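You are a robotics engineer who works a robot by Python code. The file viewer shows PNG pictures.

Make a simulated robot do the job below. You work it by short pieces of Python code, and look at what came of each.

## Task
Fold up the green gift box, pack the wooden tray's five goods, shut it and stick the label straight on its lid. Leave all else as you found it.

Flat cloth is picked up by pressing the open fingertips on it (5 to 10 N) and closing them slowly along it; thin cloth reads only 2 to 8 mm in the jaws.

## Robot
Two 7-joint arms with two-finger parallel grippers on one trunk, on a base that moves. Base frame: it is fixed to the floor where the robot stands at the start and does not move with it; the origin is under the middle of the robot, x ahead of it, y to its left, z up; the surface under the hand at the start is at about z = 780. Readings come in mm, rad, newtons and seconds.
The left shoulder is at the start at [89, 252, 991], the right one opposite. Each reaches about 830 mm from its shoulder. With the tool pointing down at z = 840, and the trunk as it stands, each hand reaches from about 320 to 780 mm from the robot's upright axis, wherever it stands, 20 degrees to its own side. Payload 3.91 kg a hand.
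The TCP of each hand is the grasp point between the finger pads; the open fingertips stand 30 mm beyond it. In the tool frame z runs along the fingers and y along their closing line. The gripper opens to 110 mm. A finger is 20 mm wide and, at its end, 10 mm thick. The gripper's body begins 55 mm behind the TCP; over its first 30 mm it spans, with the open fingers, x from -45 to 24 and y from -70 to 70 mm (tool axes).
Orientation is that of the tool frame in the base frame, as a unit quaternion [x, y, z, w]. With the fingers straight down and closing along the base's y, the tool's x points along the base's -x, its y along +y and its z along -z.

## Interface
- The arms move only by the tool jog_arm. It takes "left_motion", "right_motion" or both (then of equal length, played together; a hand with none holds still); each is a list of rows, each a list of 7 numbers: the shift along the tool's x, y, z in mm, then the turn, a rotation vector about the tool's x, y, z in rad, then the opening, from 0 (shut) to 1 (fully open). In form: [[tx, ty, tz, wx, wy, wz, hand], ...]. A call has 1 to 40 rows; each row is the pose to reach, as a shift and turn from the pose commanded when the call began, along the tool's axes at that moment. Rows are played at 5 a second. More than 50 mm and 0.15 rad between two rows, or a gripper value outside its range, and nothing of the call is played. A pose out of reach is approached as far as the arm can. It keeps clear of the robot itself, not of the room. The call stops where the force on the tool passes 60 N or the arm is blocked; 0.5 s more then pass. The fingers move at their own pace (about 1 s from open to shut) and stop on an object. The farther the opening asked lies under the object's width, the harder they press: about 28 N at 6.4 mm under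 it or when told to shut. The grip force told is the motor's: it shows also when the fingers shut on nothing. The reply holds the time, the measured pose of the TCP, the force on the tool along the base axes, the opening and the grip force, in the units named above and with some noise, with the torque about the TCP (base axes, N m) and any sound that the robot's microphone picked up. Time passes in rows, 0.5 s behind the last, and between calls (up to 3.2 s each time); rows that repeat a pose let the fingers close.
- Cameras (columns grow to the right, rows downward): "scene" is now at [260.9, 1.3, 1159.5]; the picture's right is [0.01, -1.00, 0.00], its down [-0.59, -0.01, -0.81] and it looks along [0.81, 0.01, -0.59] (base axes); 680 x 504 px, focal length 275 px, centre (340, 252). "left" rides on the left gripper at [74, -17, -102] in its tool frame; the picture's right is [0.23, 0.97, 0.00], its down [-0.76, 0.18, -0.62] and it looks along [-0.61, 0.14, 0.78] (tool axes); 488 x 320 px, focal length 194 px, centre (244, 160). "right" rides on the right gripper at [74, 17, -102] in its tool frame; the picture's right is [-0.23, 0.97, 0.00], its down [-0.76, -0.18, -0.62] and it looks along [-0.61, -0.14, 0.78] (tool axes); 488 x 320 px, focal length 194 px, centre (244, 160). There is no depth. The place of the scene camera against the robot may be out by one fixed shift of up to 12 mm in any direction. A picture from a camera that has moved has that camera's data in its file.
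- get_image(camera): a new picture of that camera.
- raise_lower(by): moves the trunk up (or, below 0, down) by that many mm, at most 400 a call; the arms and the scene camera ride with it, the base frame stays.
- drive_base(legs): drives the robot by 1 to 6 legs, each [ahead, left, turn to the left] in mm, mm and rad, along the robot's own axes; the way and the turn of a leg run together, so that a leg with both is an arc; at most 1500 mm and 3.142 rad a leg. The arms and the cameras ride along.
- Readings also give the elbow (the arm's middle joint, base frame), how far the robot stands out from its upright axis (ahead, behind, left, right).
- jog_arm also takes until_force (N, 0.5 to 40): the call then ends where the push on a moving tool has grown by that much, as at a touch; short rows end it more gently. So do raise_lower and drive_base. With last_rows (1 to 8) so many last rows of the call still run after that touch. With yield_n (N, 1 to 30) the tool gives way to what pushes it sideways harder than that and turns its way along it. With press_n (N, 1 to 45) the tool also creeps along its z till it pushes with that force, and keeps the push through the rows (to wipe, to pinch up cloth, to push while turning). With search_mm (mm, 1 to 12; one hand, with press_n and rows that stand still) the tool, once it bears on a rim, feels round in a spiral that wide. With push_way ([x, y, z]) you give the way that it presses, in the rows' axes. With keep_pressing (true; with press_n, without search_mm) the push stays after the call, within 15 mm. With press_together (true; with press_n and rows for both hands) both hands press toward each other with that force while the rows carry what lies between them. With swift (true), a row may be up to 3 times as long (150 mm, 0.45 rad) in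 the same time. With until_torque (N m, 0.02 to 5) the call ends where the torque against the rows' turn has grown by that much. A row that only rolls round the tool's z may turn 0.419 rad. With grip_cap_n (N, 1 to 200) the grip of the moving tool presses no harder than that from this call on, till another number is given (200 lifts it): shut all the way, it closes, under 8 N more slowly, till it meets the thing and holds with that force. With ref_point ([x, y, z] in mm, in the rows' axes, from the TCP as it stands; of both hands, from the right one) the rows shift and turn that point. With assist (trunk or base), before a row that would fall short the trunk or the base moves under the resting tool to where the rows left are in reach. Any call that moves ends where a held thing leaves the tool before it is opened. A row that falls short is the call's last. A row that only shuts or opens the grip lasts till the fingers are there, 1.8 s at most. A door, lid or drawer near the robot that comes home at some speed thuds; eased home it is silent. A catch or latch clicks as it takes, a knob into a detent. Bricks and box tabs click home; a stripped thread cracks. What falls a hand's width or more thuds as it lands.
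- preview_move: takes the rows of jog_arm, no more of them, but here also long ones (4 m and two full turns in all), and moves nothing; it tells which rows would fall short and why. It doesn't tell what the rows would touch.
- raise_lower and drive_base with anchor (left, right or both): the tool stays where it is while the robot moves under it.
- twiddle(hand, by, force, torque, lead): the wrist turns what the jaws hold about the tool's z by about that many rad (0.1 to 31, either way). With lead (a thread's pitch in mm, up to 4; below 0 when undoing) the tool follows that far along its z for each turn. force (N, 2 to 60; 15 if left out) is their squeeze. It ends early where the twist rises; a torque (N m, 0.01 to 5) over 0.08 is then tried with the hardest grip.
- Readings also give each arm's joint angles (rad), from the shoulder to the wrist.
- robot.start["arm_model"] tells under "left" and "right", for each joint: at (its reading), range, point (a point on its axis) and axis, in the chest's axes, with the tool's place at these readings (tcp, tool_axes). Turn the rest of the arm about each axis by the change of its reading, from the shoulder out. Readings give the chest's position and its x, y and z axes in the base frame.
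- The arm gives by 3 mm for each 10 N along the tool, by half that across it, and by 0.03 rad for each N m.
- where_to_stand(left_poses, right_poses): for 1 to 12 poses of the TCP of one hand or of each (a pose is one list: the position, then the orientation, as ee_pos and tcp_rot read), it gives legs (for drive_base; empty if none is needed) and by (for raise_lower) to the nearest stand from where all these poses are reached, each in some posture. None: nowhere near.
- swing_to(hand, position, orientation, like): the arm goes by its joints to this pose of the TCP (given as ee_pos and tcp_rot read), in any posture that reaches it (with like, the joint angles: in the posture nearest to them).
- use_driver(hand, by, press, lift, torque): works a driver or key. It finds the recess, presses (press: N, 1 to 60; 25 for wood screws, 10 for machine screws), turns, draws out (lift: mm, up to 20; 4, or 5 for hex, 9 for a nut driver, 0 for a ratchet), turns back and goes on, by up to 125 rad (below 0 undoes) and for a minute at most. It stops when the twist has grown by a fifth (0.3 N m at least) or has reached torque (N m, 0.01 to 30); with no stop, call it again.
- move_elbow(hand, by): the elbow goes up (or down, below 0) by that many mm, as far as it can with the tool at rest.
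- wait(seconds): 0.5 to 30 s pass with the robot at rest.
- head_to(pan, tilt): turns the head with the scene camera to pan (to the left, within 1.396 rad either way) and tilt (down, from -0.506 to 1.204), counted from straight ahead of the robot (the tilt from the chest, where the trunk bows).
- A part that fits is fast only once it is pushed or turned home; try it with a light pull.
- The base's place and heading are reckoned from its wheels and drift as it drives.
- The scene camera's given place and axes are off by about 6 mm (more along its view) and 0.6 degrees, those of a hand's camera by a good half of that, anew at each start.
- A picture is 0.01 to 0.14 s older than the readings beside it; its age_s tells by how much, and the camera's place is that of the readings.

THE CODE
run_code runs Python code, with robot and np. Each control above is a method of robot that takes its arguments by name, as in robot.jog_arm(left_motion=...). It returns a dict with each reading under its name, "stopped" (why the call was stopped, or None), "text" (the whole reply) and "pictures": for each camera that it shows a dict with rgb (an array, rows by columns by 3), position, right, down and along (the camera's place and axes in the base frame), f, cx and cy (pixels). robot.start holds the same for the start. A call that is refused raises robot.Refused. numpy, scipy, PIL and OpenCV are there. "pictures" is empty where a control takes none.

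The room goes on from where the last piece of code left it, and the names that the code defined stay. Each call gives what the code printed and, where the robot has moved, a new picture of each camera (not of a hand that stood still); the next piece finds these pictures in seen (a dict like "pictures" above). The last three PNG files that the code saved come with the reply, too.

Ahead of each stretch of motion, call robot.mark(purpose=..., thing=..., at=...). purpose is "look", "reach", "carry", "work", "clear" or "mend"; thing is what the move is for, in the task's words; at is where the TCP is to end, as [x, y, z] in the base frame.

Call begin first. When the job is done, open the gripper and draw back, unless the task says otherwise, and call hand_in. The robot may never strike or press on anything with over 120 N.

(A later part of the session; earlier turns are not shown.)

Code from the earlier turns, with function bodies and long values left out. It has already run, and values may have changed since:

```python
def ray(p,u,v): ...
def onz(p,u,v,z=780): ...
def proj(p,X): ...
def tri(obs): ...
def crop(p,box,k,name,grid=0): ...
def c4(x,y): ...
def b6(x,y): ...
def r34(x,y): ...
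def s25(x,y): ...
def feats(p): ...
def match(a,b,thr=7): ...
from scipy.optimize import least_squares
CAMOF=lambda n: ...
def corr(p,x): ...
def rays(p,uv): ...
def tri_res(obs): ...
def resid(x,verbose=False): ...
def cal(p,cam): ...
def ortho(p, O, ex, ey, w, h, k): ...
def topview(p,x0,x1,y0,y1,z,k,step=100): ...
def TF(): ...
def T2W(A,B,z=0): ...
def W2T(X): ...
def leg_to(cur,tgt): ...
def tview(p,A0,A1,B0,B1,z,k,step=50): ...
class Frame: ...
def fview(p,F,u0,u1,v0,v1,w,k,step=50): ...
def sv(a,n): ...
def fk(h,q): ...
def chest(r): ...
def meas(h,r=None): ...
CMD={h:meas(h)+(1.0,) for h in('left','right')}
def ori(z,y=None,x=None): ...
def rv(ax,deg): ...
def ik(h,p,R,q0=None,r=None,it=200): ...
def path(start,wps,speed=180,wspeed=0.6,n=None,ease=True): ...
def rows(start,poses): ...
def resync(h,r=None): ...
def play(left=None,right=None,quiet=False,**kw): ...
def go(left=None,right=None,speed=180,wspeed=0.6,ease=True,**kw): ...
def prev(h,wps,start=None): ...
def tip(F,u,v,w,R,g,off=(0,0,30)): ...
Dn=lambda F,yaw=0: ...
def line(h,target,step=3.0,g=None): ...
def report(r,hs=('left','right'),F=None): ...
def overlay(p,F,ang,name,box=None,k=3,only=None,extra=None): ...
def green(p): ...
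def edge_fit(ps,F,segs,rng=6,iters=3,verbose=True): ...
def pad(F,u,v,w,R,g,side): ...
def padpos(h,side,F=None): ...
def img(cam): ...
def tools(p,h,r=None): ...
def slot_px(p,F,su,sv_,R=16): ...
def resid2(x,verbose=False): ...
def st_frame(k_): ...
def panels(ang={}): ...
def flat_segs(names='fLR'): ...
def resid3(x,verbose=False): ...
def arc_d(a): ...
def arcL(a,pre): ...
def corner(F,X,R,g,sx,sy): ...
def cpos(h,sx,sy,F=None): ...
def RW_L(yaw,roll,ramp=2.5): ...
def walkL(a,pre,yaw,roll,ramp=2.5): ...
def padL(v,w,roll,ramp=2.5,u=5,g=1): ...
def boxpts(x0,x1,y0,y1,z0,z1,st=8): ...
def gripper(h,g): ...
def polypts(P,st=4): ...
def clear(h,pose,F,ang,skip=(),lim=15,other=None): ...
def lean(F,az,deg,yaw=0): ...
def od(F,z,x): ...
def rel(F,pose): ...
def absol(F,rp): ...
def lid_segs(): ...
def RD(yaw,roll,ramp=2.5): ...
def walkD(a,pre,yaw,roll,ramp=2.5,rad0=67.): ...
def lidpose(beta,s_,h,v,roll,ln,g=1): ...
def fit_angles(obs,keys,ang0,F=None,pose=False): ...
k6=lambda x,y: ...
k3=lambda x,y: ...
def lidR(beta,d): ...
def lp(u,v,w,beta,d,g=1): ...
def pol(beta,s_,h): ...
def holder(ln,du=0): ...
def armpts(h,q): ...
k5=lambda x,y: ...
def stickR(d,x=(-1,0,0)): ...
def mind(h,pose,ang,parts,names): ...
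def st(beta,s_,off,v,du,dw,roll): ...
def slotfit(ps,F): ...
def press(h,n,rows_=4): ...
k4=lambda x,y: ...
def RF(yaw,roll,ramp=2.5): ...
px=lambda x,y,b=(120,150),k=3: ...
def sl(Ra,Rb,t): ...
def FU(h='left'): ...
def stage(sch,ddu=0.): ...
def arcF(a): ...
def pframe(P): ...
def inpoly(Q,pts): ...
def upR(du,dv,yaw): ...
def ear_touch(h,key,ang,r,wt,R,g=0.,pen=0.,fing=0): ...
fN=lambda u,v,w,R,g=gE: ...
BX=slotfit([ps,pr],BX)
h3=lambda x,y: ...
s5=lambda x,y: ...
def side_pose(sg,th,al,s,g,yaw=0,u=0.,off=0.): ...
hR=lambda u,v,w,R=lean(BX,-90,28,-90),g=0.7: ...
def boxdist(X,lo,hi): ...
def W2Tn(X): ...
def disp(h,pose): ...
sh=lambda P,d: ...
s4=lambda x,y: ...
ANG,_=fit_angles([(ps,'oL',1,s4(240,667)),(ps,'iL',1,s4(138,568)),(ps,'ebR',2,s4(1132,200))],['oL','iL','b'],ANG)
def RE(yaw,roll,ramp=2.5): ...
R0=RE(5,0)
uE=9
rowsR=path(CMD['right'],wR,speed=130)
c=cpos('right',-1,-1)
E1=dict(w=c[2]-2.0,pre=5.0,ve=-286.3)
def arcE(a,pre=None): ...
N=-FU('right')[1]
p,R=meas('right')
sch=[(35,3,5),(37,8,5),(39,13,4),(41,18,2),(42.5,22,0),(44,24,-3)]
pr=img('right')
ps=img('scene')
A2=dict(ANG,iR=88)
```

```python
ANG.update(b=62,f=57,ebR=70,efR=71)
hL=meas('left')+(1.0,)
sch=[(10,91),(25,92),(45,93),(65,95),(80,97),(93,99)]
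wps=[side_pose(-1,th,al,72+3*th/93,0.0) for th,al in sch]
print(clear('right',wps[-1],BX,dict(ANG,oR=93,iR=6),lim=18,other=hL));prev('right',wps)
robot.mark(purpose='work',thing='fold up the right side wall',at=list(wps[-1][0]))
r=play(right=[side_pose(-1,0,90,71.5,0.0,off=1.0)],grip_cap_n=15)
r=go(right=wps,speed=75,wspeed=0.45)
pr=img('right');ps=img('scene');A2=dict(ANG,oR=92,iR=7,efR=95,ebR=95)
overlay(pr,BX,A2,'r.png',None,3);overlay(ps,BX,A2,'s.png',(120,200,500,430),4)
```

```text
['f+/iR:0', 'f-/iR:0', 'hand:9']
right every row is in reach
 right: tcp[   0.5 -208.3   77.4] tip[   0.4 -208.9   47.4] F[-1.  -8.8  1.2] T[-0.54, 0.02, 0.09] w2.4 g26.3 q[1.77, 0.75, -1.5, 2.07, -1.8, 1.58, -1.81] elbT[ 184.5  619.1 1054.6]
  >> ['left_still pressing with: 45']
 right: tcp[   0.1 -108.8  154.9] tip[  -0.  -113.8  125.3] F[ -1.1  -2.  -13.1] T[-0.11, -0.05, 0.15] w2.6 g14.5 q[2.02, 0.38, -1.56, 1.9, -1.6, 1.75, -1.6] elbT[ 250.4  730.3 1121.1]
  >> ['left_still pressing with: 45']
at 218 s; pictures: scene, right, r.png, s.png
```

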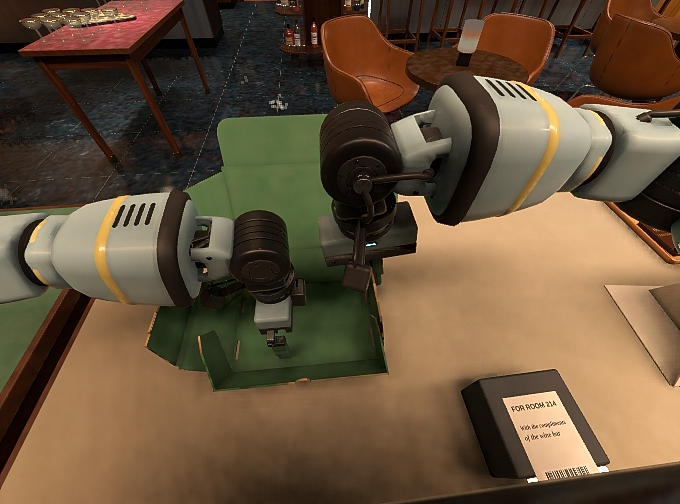

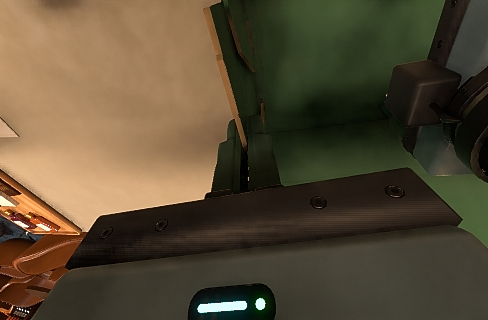

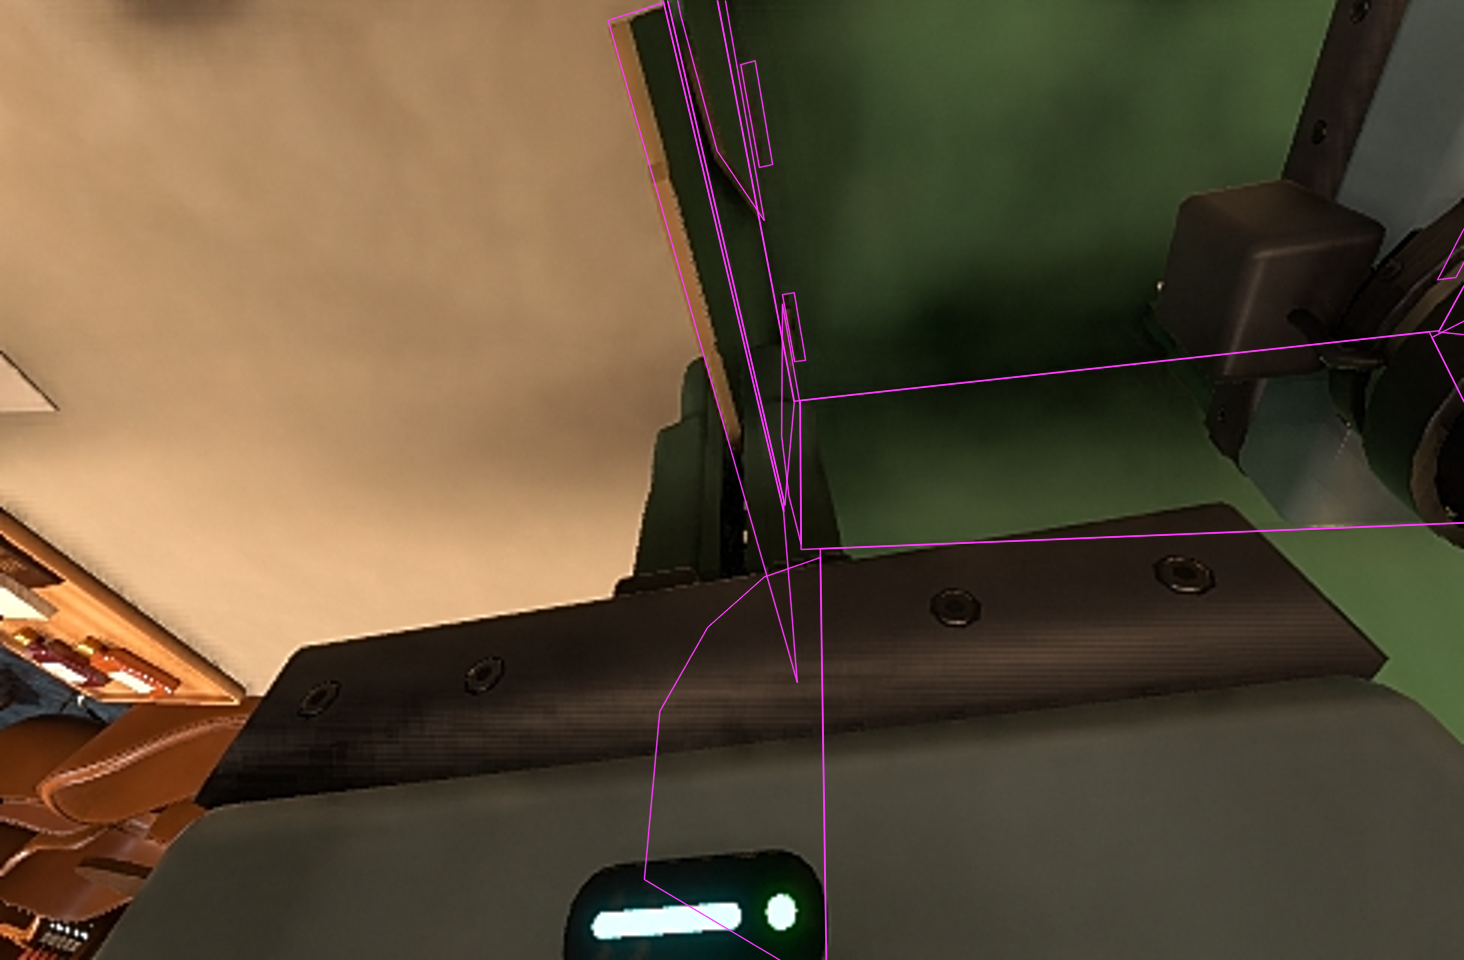

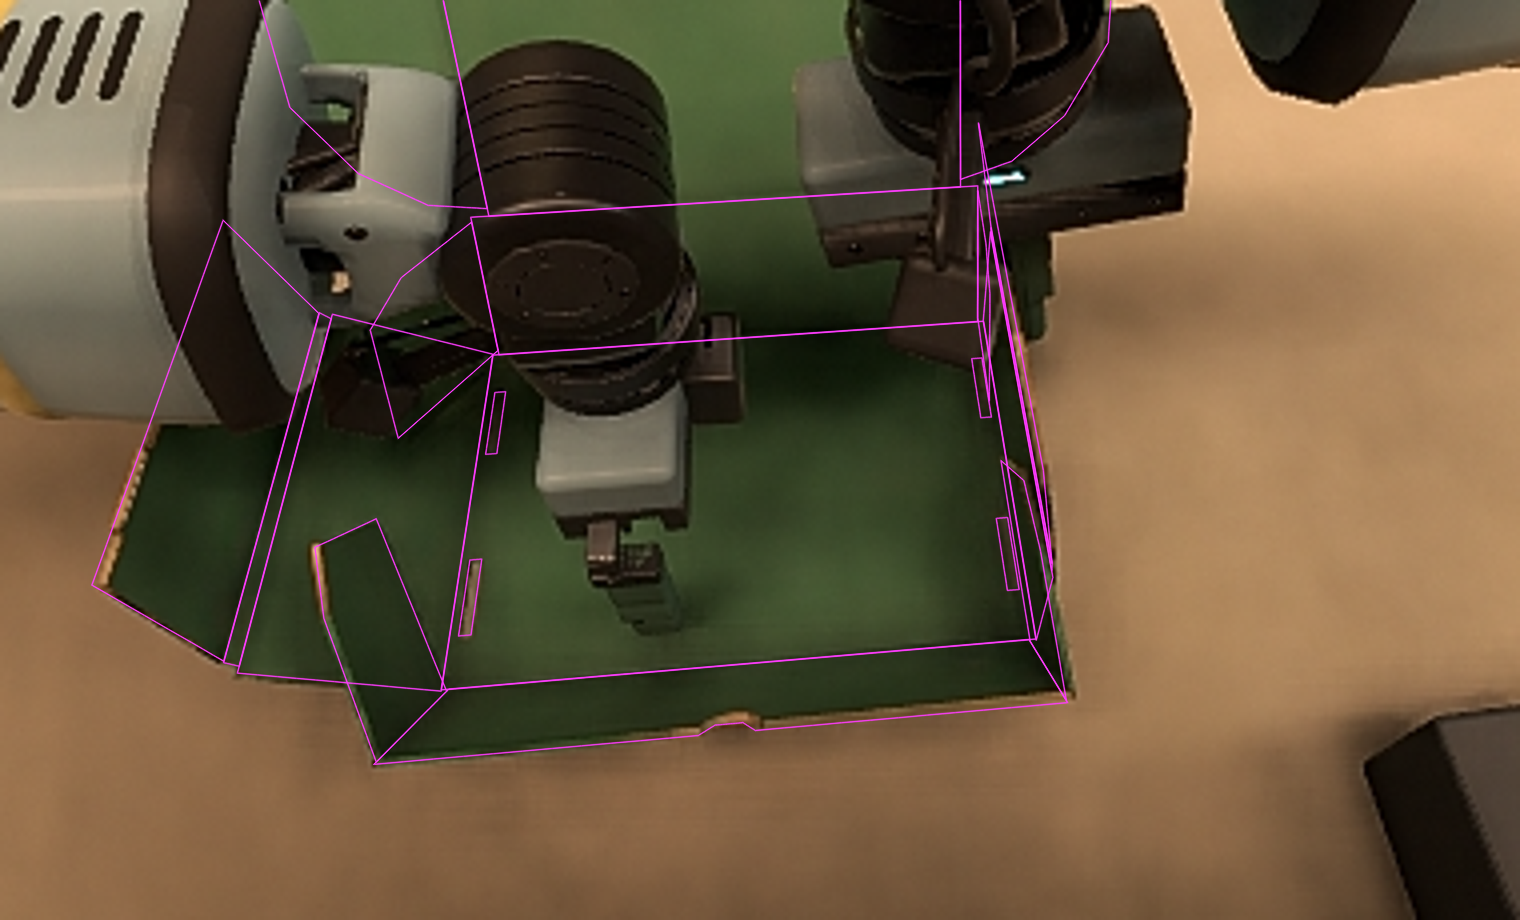

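```python
ANG.update(oR=91,iR=7,efR=94,ebR=94)
def earpt(key,a,t):
    P=panels(a)[key];return P[3]+t*(P[2]-P[3])
def earpress(sg,f_,b_,e_,t,dw=0.,R=None):
    n='L' if sg>0 else 'R';a=dict(f=f_,b=b_);a['ef'+n]=e_;a['eb'+n]=e_
    A_=earpt('ef'+n,a,t);B_=earpt('eb'+n,a,t);X=(A_+B_)/2;g=np.clip((B_[0]-A_[0]-20)/110,0,1)
    return tip(BX,X[0],X[1],X[2]+dw,Dn(BX,-90) if R is None else R,float(g))
P0=earpress(1,57,62,70,0.32);print(BX.inv(P0[0]),P0[2],earpt('efL',ANG,.32),earpt('ebL',ANG,.32))
robot.mark(purpose='reach',thing='left ears, to pull the front and back walls upright',at=list(P0[0]))
r=play(right=[side_pose(-1,92,98,72,0.0),side_pose(-1,91,97,69.5,0.0)])
resync('left');pL,RL=meas('left');dc=BX.d(2,-3,8)
wL=[(pL+dc+[0,0,25],RL,1.0),sh(tip(BX,-2,70,88,RL,1.0),dc),sh(tip(BX,-3,122,104,P0[1],1.0),dc),sh((P0[0]+[0,0,12],P0[1],1.0),dc)]
rowsL=path(CMD['left'],wL,speed=130)
print([clear('left',r_,BX,ANG,lim=12,other=CMD['right']) for r_ in rowsL])
r=play(left=rowsL);report(r,['right'])
pl=img('left');ps=img('scene')
overlay(pl,BX,ANG,'l.png',None,3);overlay(ps,BX,ANG,'s.png',(120,200,500,430),4)
```

```text
[ -3.8 142.1 117.9] 1.0 [-68.8 142.1  88.6] [ 61.3 142.1  87.3]
 right: tcp[   1.4 -114.4  156.3] tip[   1.2 -118.2  126.5] F[-3.5 -1.7 -1.7] T[-0.16, 0.19, 0.08] w2.6 g14.1 q[2.01, 0.42, -1.54, 1.93, -1.6, 1.72, -1.61] elbT[ 246.9  719.7 1120.2]
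  >> ['left_still pressing with: 45']
[['f+/base:2', 'f-/base:3', 'f+/table:4', 'f-/table:5', 'hand:13'], ['hand:10'], ['hand:15'], ['hand:25'], ['hand:35'], ['hand:50'], ['hand:72'], ['hand:92'], ['hand:107']]
  !! off left 6.3 0.003
 left: tcp[ -2.6 140.4 131.8] tip[ -2.6 140.5 101.8] F[-0.2 -0.4 -0.5] T[0.02, 0.0, 0.03] w109.7 g0.1 q[2.03, 0.78, -1.62, 2.11, 1.52, -1.52, -0.26] elbT[ 180.1 1541.4 1117.2]
 right: tcp[   4.5 -115.2  156.3] tip[   4.4 -118.9  126.5] F[-0.5 -0.8 -0.1] T[0.04, 0.11, 0.04] w2.6 g14.4 q[2.02, 0.42, -1.54, 1.93, -1.6, 1.72, -1.61] elbT[ 245.8  717.7 1116.1]
at 221 s; pictures: scene, right, left, l.png, s.png
```

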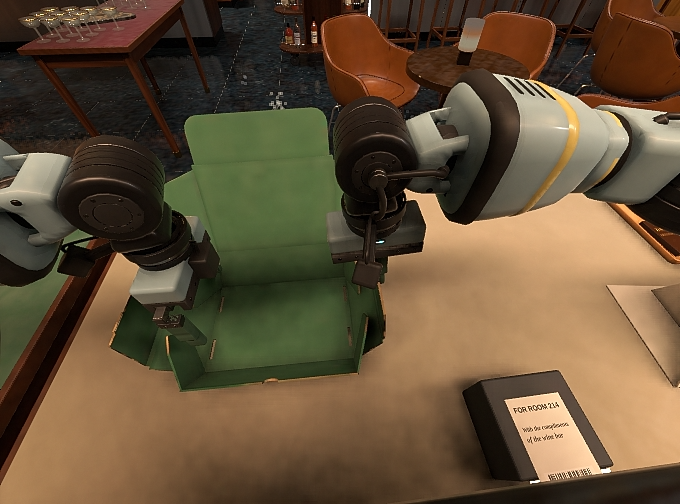

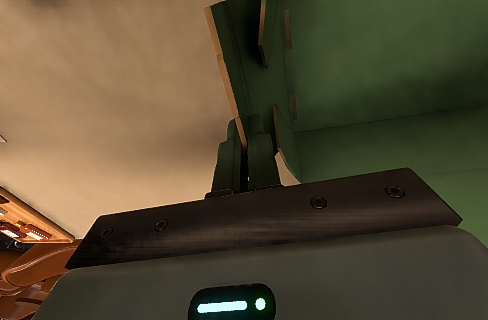

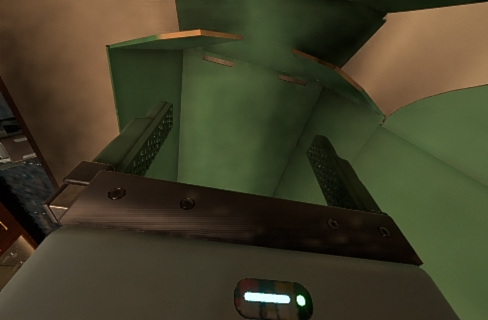

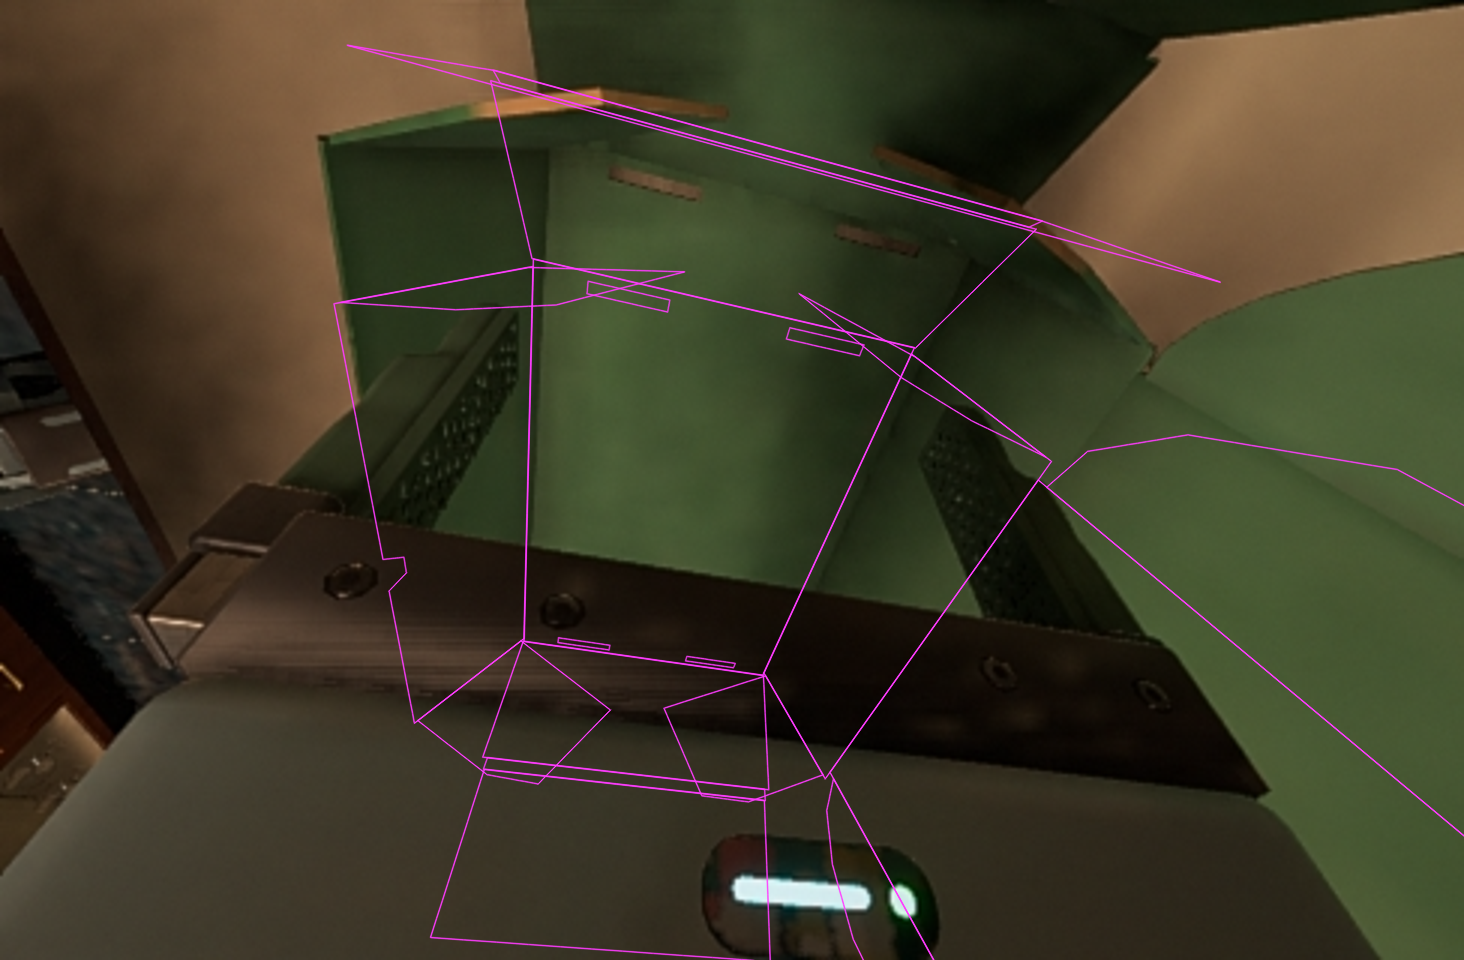

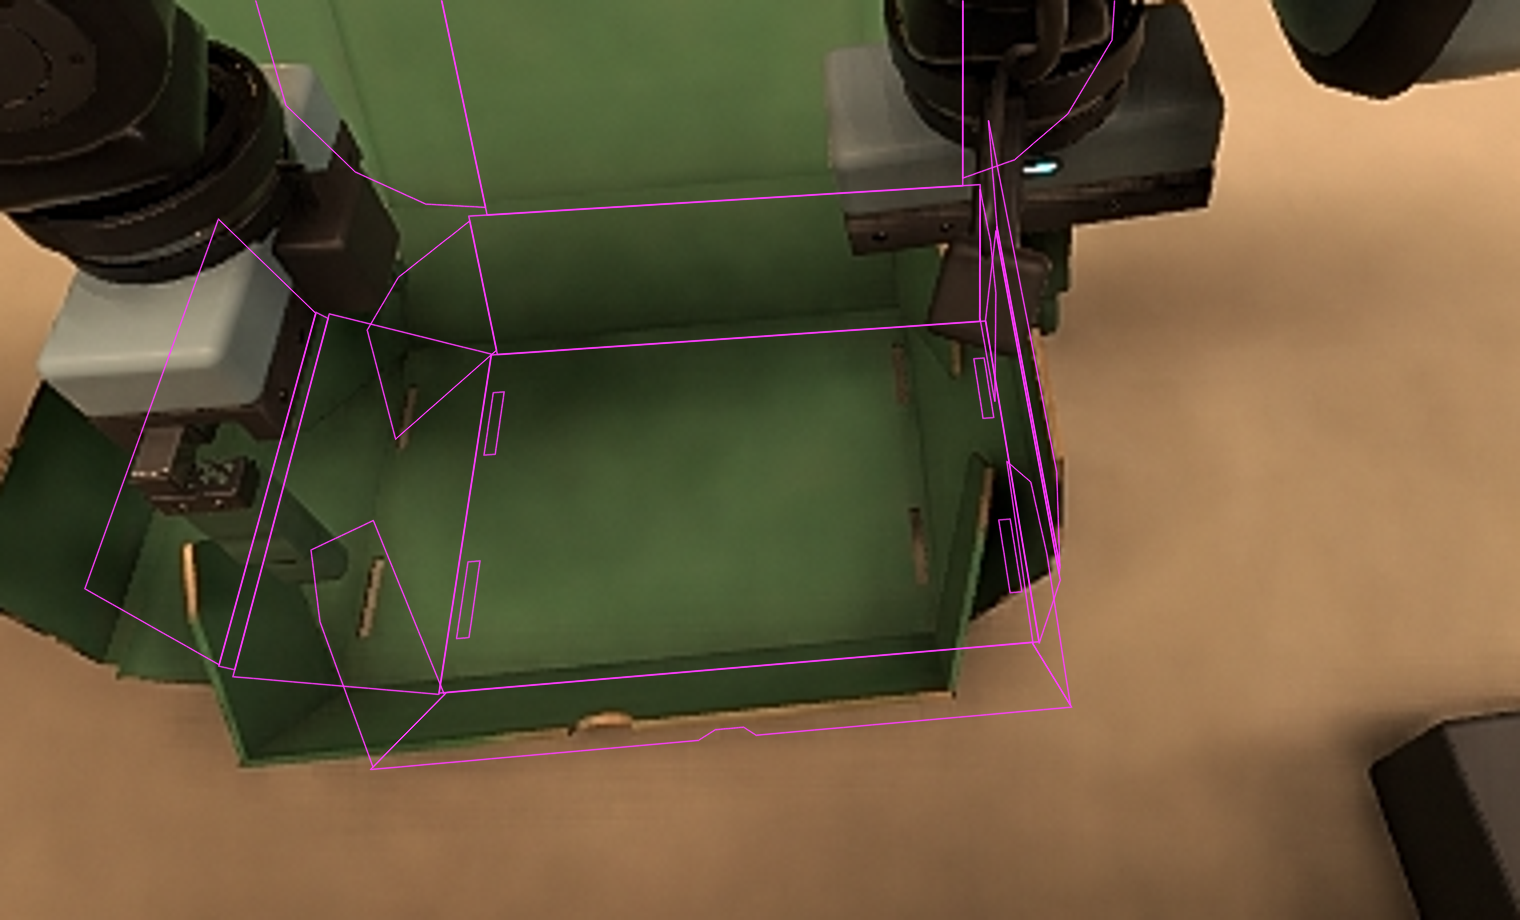

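```python
pr=img('right')
def fit_full(obs,keys,ang0,F,roll=True):
    def mk(x):
        a=dict(ang0);a.update({k:x[i] for i,k in enumerate(keys)})
        F2=Frame(F.p(x[-4],x[-3]),F.yaw+x[-2]/200);return a,F2
    def f(x):
        a,F2=mk(x);P=panels(a);Rr=rv([1,0,0],-x[-1]/4 if roll else 0);c=np.array([0,124.5,0])
        return np.concatenate([proj(p,F2.p(*(c+Rr@((P[n][i] if i is not None else P[n].mean(0))-c))))-uv for p,n,i,uv in obs]+[(x[:len(keys)]-[ang0.get(k,0) for k in keys])*0.01,x[-4:]*0.003])
    so=least_squares(f,np.array([ang0.get(k,0.) for k in keys]+[0,0,0,0],float),loss='soft_l1')
    a,F2=mk(so.x);print({k:round(float(a[k]),1) for k in keys},'res',np.round(f(so.x)[:2*len(obs)],1),'shift',so.x[-4:-2],'yaw',round(np.degrees(so.x[-2]/200),2),'roll',round(so.x[-1]/4,2))
    return a,F2
obs=[(ps,'slotL-1',None,s4(372,597)),(ps,'slotL1',None,s4(408,418)),(ps,'slotR-1',None,s4(919,546)),(ps,'slotR1',None,s4(902,374)),
(pl,'slotL-1',None,h3(656,184)),(pl,'slotL1',None,h3(877,240)),(ps,'f',6,s4(244,764)),(ps,'f',1,s4(953,694)),(pl,'f',6,h3(324,139)),
(pl,'efL',2,h3(600,96)),(pl,'efL',3,h3(472,111)),(pl,'efL',1,h3(726,113)),(ps,'efL',2,s4(188,546)),(pl,'ebL',1,h3(876,152)),(pl,'ebL',2,h3(1018,205)),(pl,'ebL',3,h3(1091,270)),
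(ps,'oL',1,s4(119,678)),(ps,'efR',2,s4(989,468)),(ps,'oR',1,s4(1058,572))]
A2,F2=fit_full(obs,['f','b','efL','ebL','efR','oL','oR'],dict(ANG,oR=55,iR=42,efR=75),BX)
print(F2.inv(meas('right')[0]),F2.inv(meas('left')[0]))
overlay(pr,F2,dict(A2,iR=97-A2['oR']),'r.png',None,3)
```

```text
{'f': 58.0, 'b': 59.9, 'efL': 68.6, 'ebL': 67.6, 'efR': 71.7, 'oL': 32.6, 'oR': 55.0} res [-0.4 -0.5 -0.6  0.4 -1.2 -0.3 -1.3  0.6 -0.2  1.6 -1.5  1.6 -1.  -0.6 -1.8 -0.1  0.3  1.3 -1.4  0.   0.4 -0.3  1.6  0.7 -1.   0.1 -2.2 -1.2  0.2  0.4  0.2
  0.  -0.2 -0.1 -0.1  0.4  0.1 -0.3] shift [ 4.7 42. ] yaw -0.04 roll 1.99
[  -0.1 -157.2  156.3] [ -7.4  98.4 131.8]
at 221 s; pictures: r.png
```

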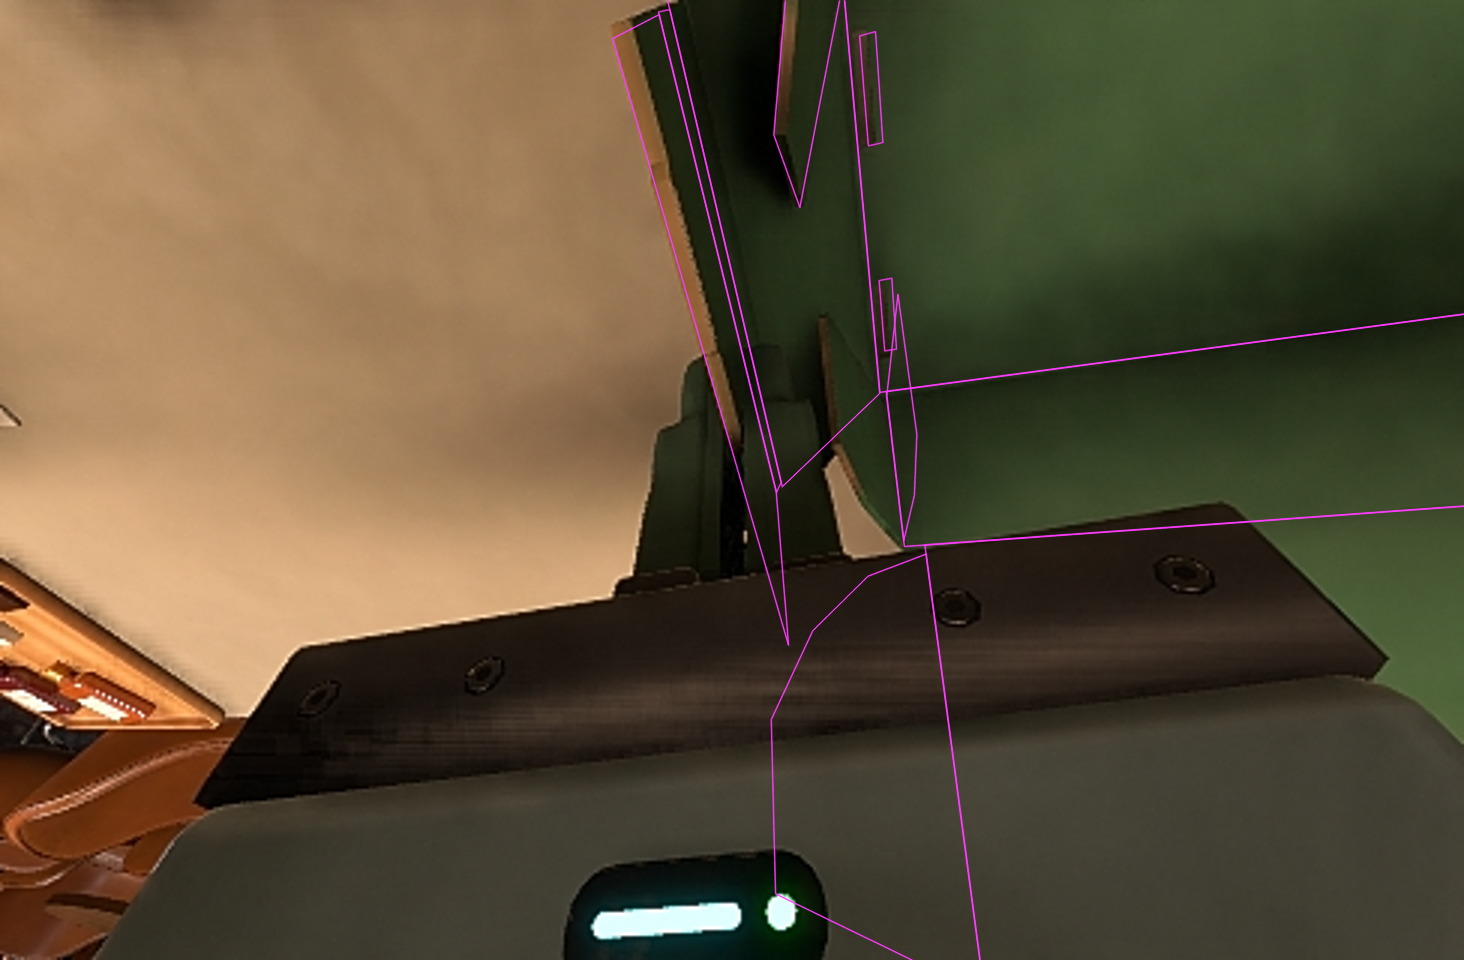

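```python
BX=F2;ANG=dict(A2,iR=42,ebR=72,iL=48)
print(W2T(BX.o))
P0=earpress(1,58,60,68.5,0.32)
robot.mark(purpose='mend',thing='left ears, to pull the front and back walls upright',at=list(P0[0]))
pR,RR,_=CMD['right']
r=go(left=[(P0[0]+[0,0,8],P0[1],1.0)],right=[(pR+[0,0,-9],RR,0.0)],speed=70)
pl=img('left');ps=img('scene');pr=img('right')
p,R=meas('left')
overlay(pl,BX,ANG,'l.png',None,3,extra=[p+R@np.array([sx*9.5,sy*55,30.]) for sx in(-1,1) for sy in(-1,1)]);overlay(ps,BX,ANG,'s.png',(100,200,480,430),4)
```

```text
[ 292.6 1156.   780. ]
  !! off right 3.7 0.007
 left: tcp[ -2.1 143.8 125.8] tip[ -2.2 143.6  95.8] F[-0.4  0.   0.4] T[-0.03, -0.02, 0.03] w109.7 g0.0 q[2.0, 0.91, -1.63, 2.1, 1.5, -1.5, -0.39] elbT[ 146.  1575.2 1119.7]
 right: tcp[  -0.9 -156.   145.1] tip[  -1.  -159.8  115.3] F[-0.4 -0.3  1.3] T[0.0, 0.1, 0.0] w2.6 g14.4 q[1.99, 0.42, -1.56, 1.93, -1.62, 1.7, -1.61] elbT[ 248.1  717.6 1110.6]
at 222 s; pictures: scene, right, left, l.png, s.png
```

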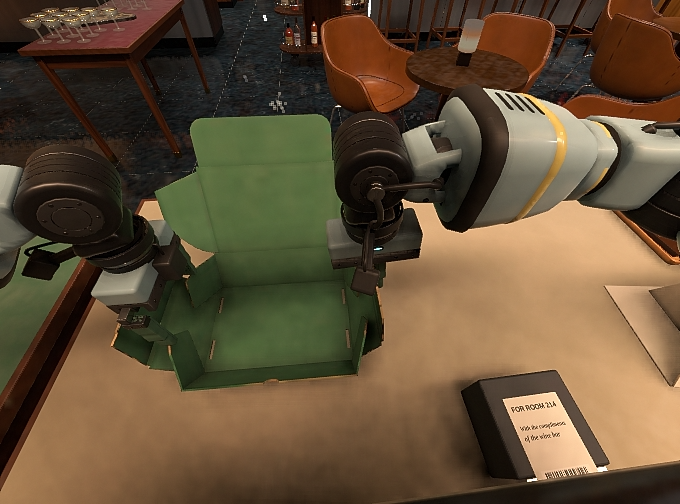

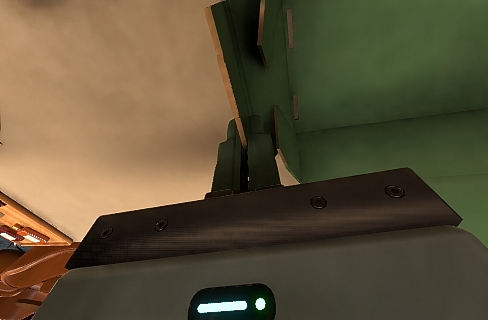

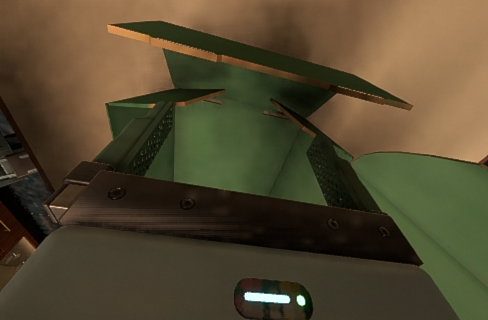

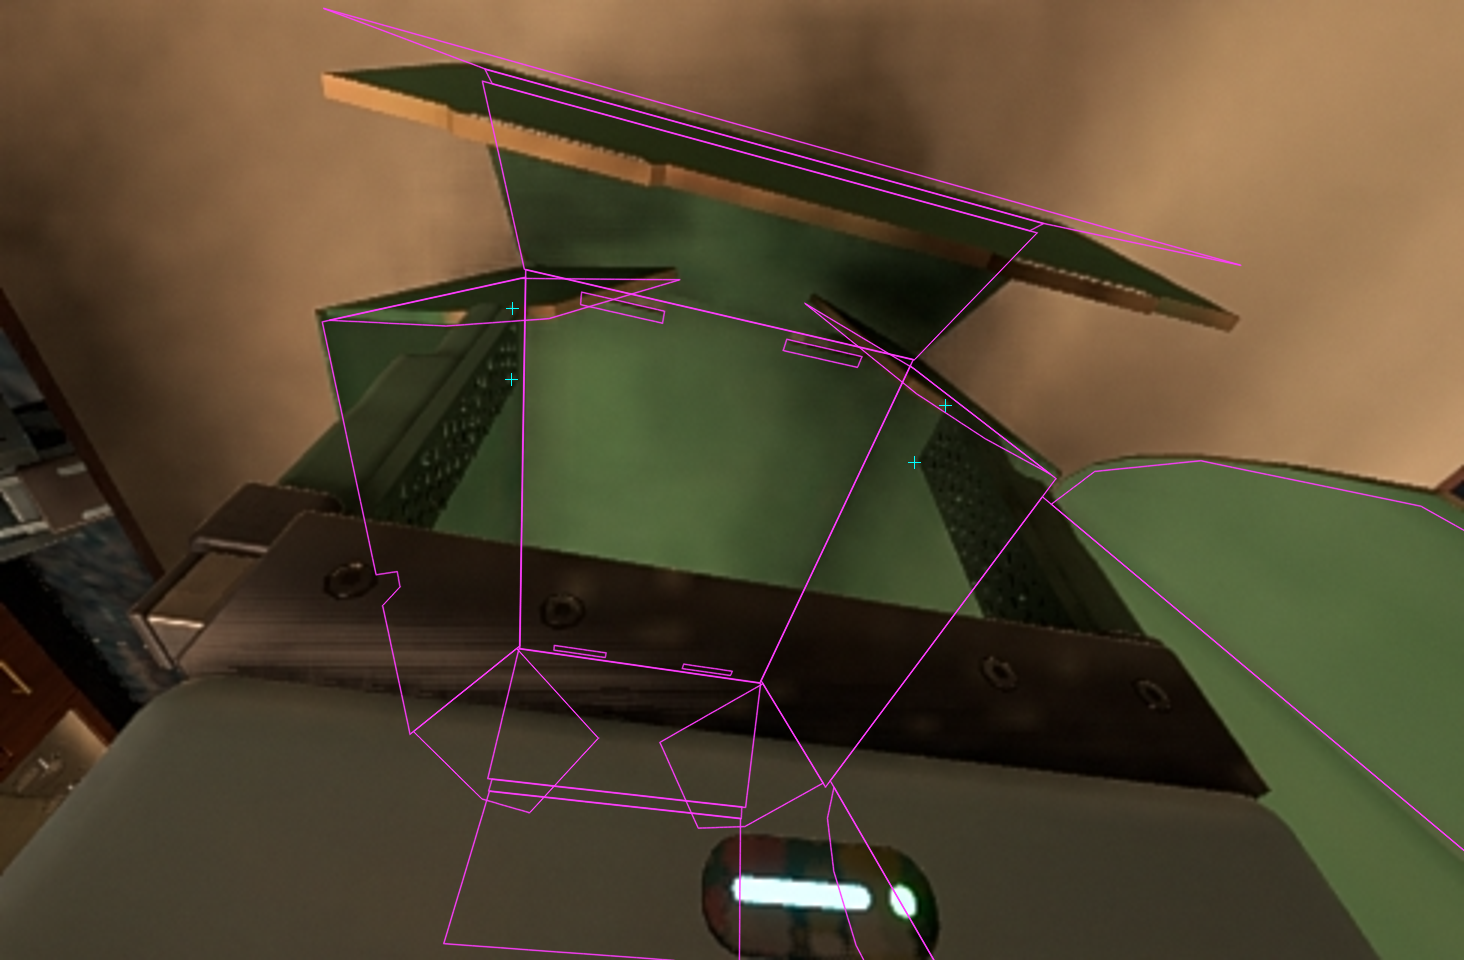

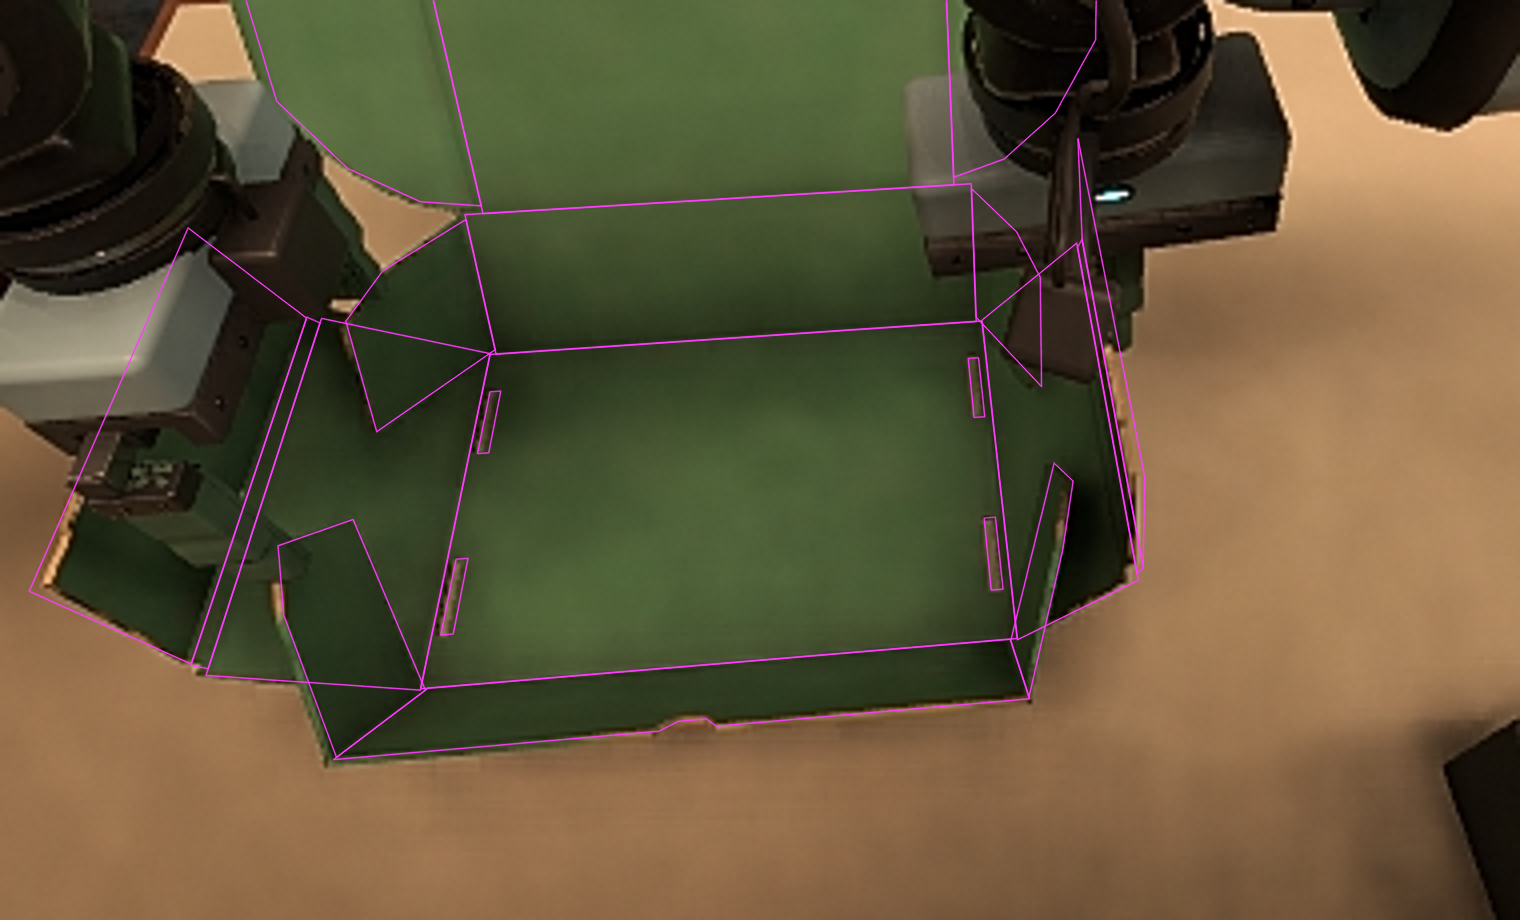

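```python
robot.mark(purpose='work',thing='pull the front and back walls upright by the left ears',at=list(earpress(1,90,90,91,0.36)[0]))
r=play(left=line('left',(P0[0]+BX.d(0.5,1,-5),P0[1],1.0),2.0),until_force=2.5)
tp=BX.inv(meas('left')[0])-[0,0,30];dz=tp[2]-(BX.inv(P0[0])[2]-30);print('touch',tp,dz)
sch=[(58,60,70),(59,61,76),(60,62,83),(62,63,89)]+[(a,a+max(0,(75-a)/13),92) for a in np.linspace(64.4,79,7)]
rowsL=[earpress(1,f_,b_,e_,0.33,dw=dz-3.0) for f_,b_,e_ in sch]
gs=[1.0]+[P[2] for P in rowsL[:-1]];G=[];last=1.0
for g_ in gs:
    if last-g_>=0.036:last=g_
    G.append(last)
rowsL=[(P[0],P[1],g_) for P,g_ in zip(rowsL,G)]+[rowsL[-1]]
print([(BX.inv(P[0]).round(1).tolist(),round(P[2]*110)) for P in rowsL])
if abs(dz)<4: r=play(left=rowsL);report(r,['right'])
pl=img('left');ps=img('scene');pr=img('right');A2=dict(ANG,f=79,b=79,efL=92,ebL=92,efR=80,ebR=80)
overlay(pl,BX,A2,'l.png',None,3);overlay(ps,BX,A2,'s.png',(100,200,480,430),4);overlay(pr,BX,A2,'r.png',None,3)
```

```text
left: tcp[ -1.  143.9 119.4] tip[ -1.1 143.6  89.4] F[0.2 1.  0.5] T[-0.01, 0.01, -0.02] w109.7 g0.1 q[2.0, 0.91, -1.64, 2.1, 1.49, -1.49, -0.4] elbT[ 146.8 1573.6 1117.3]
  >> ["stopped in row 5 (left hand): the force on the tool changed by as much as was asked; the commanded pose now lies on the row's line, as far along as the tool got"]
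touch [ -1.  143.9  89.4] 1.5731638676612647
[([-1.5, 142.2, 116.7], 110), ([-1.5, 136.1, 117.4], 110), ([-1.5, 128.9, 117.7], 105), ([-0.8, 122.6, 117.3], 99), ([-0.6, 119.4, 116.3], 94), ([-0.5, 119.4, 115.2], 87), ([-0.3, 119.4, 113.9], 80), ([-0.2, 119.4, 112.5], 73), ([-0.0, 119.4, 110.9], 67), ([0.0, 119.4, 109.2], 60), ([0.0, 119.4, 107.3], 53), ([0.0, 119.4, 107.3], 47)]
 left: tcp[  0.3 119.8 109. ] tip[  0.4 119.9  79. ] F[1.7 0.3 4.1] T[0.06, 0.15, -0.02] w46.2 g0.1 q[1.97, 0.83, -1.64, 2.08, 1.46, -1.49, -0.33] elbT[ 165.5 1553.2 1109.4]
 right: tcp[  -1.1 -156.3  144.6] tip[  -1.2 -160.   114.8] F[-0.6 -0.3 -0.2] T[-0.02, -0.11, 0.02] w2.6 g14.8 q[1.99, 0.42, -1.56, 1.93, -1.63, 1.7, -1.61] elbT[ 248.1  717.6 1110.6]
at 226 s; pictures: scene, left, l.png, s.png, r.png
```

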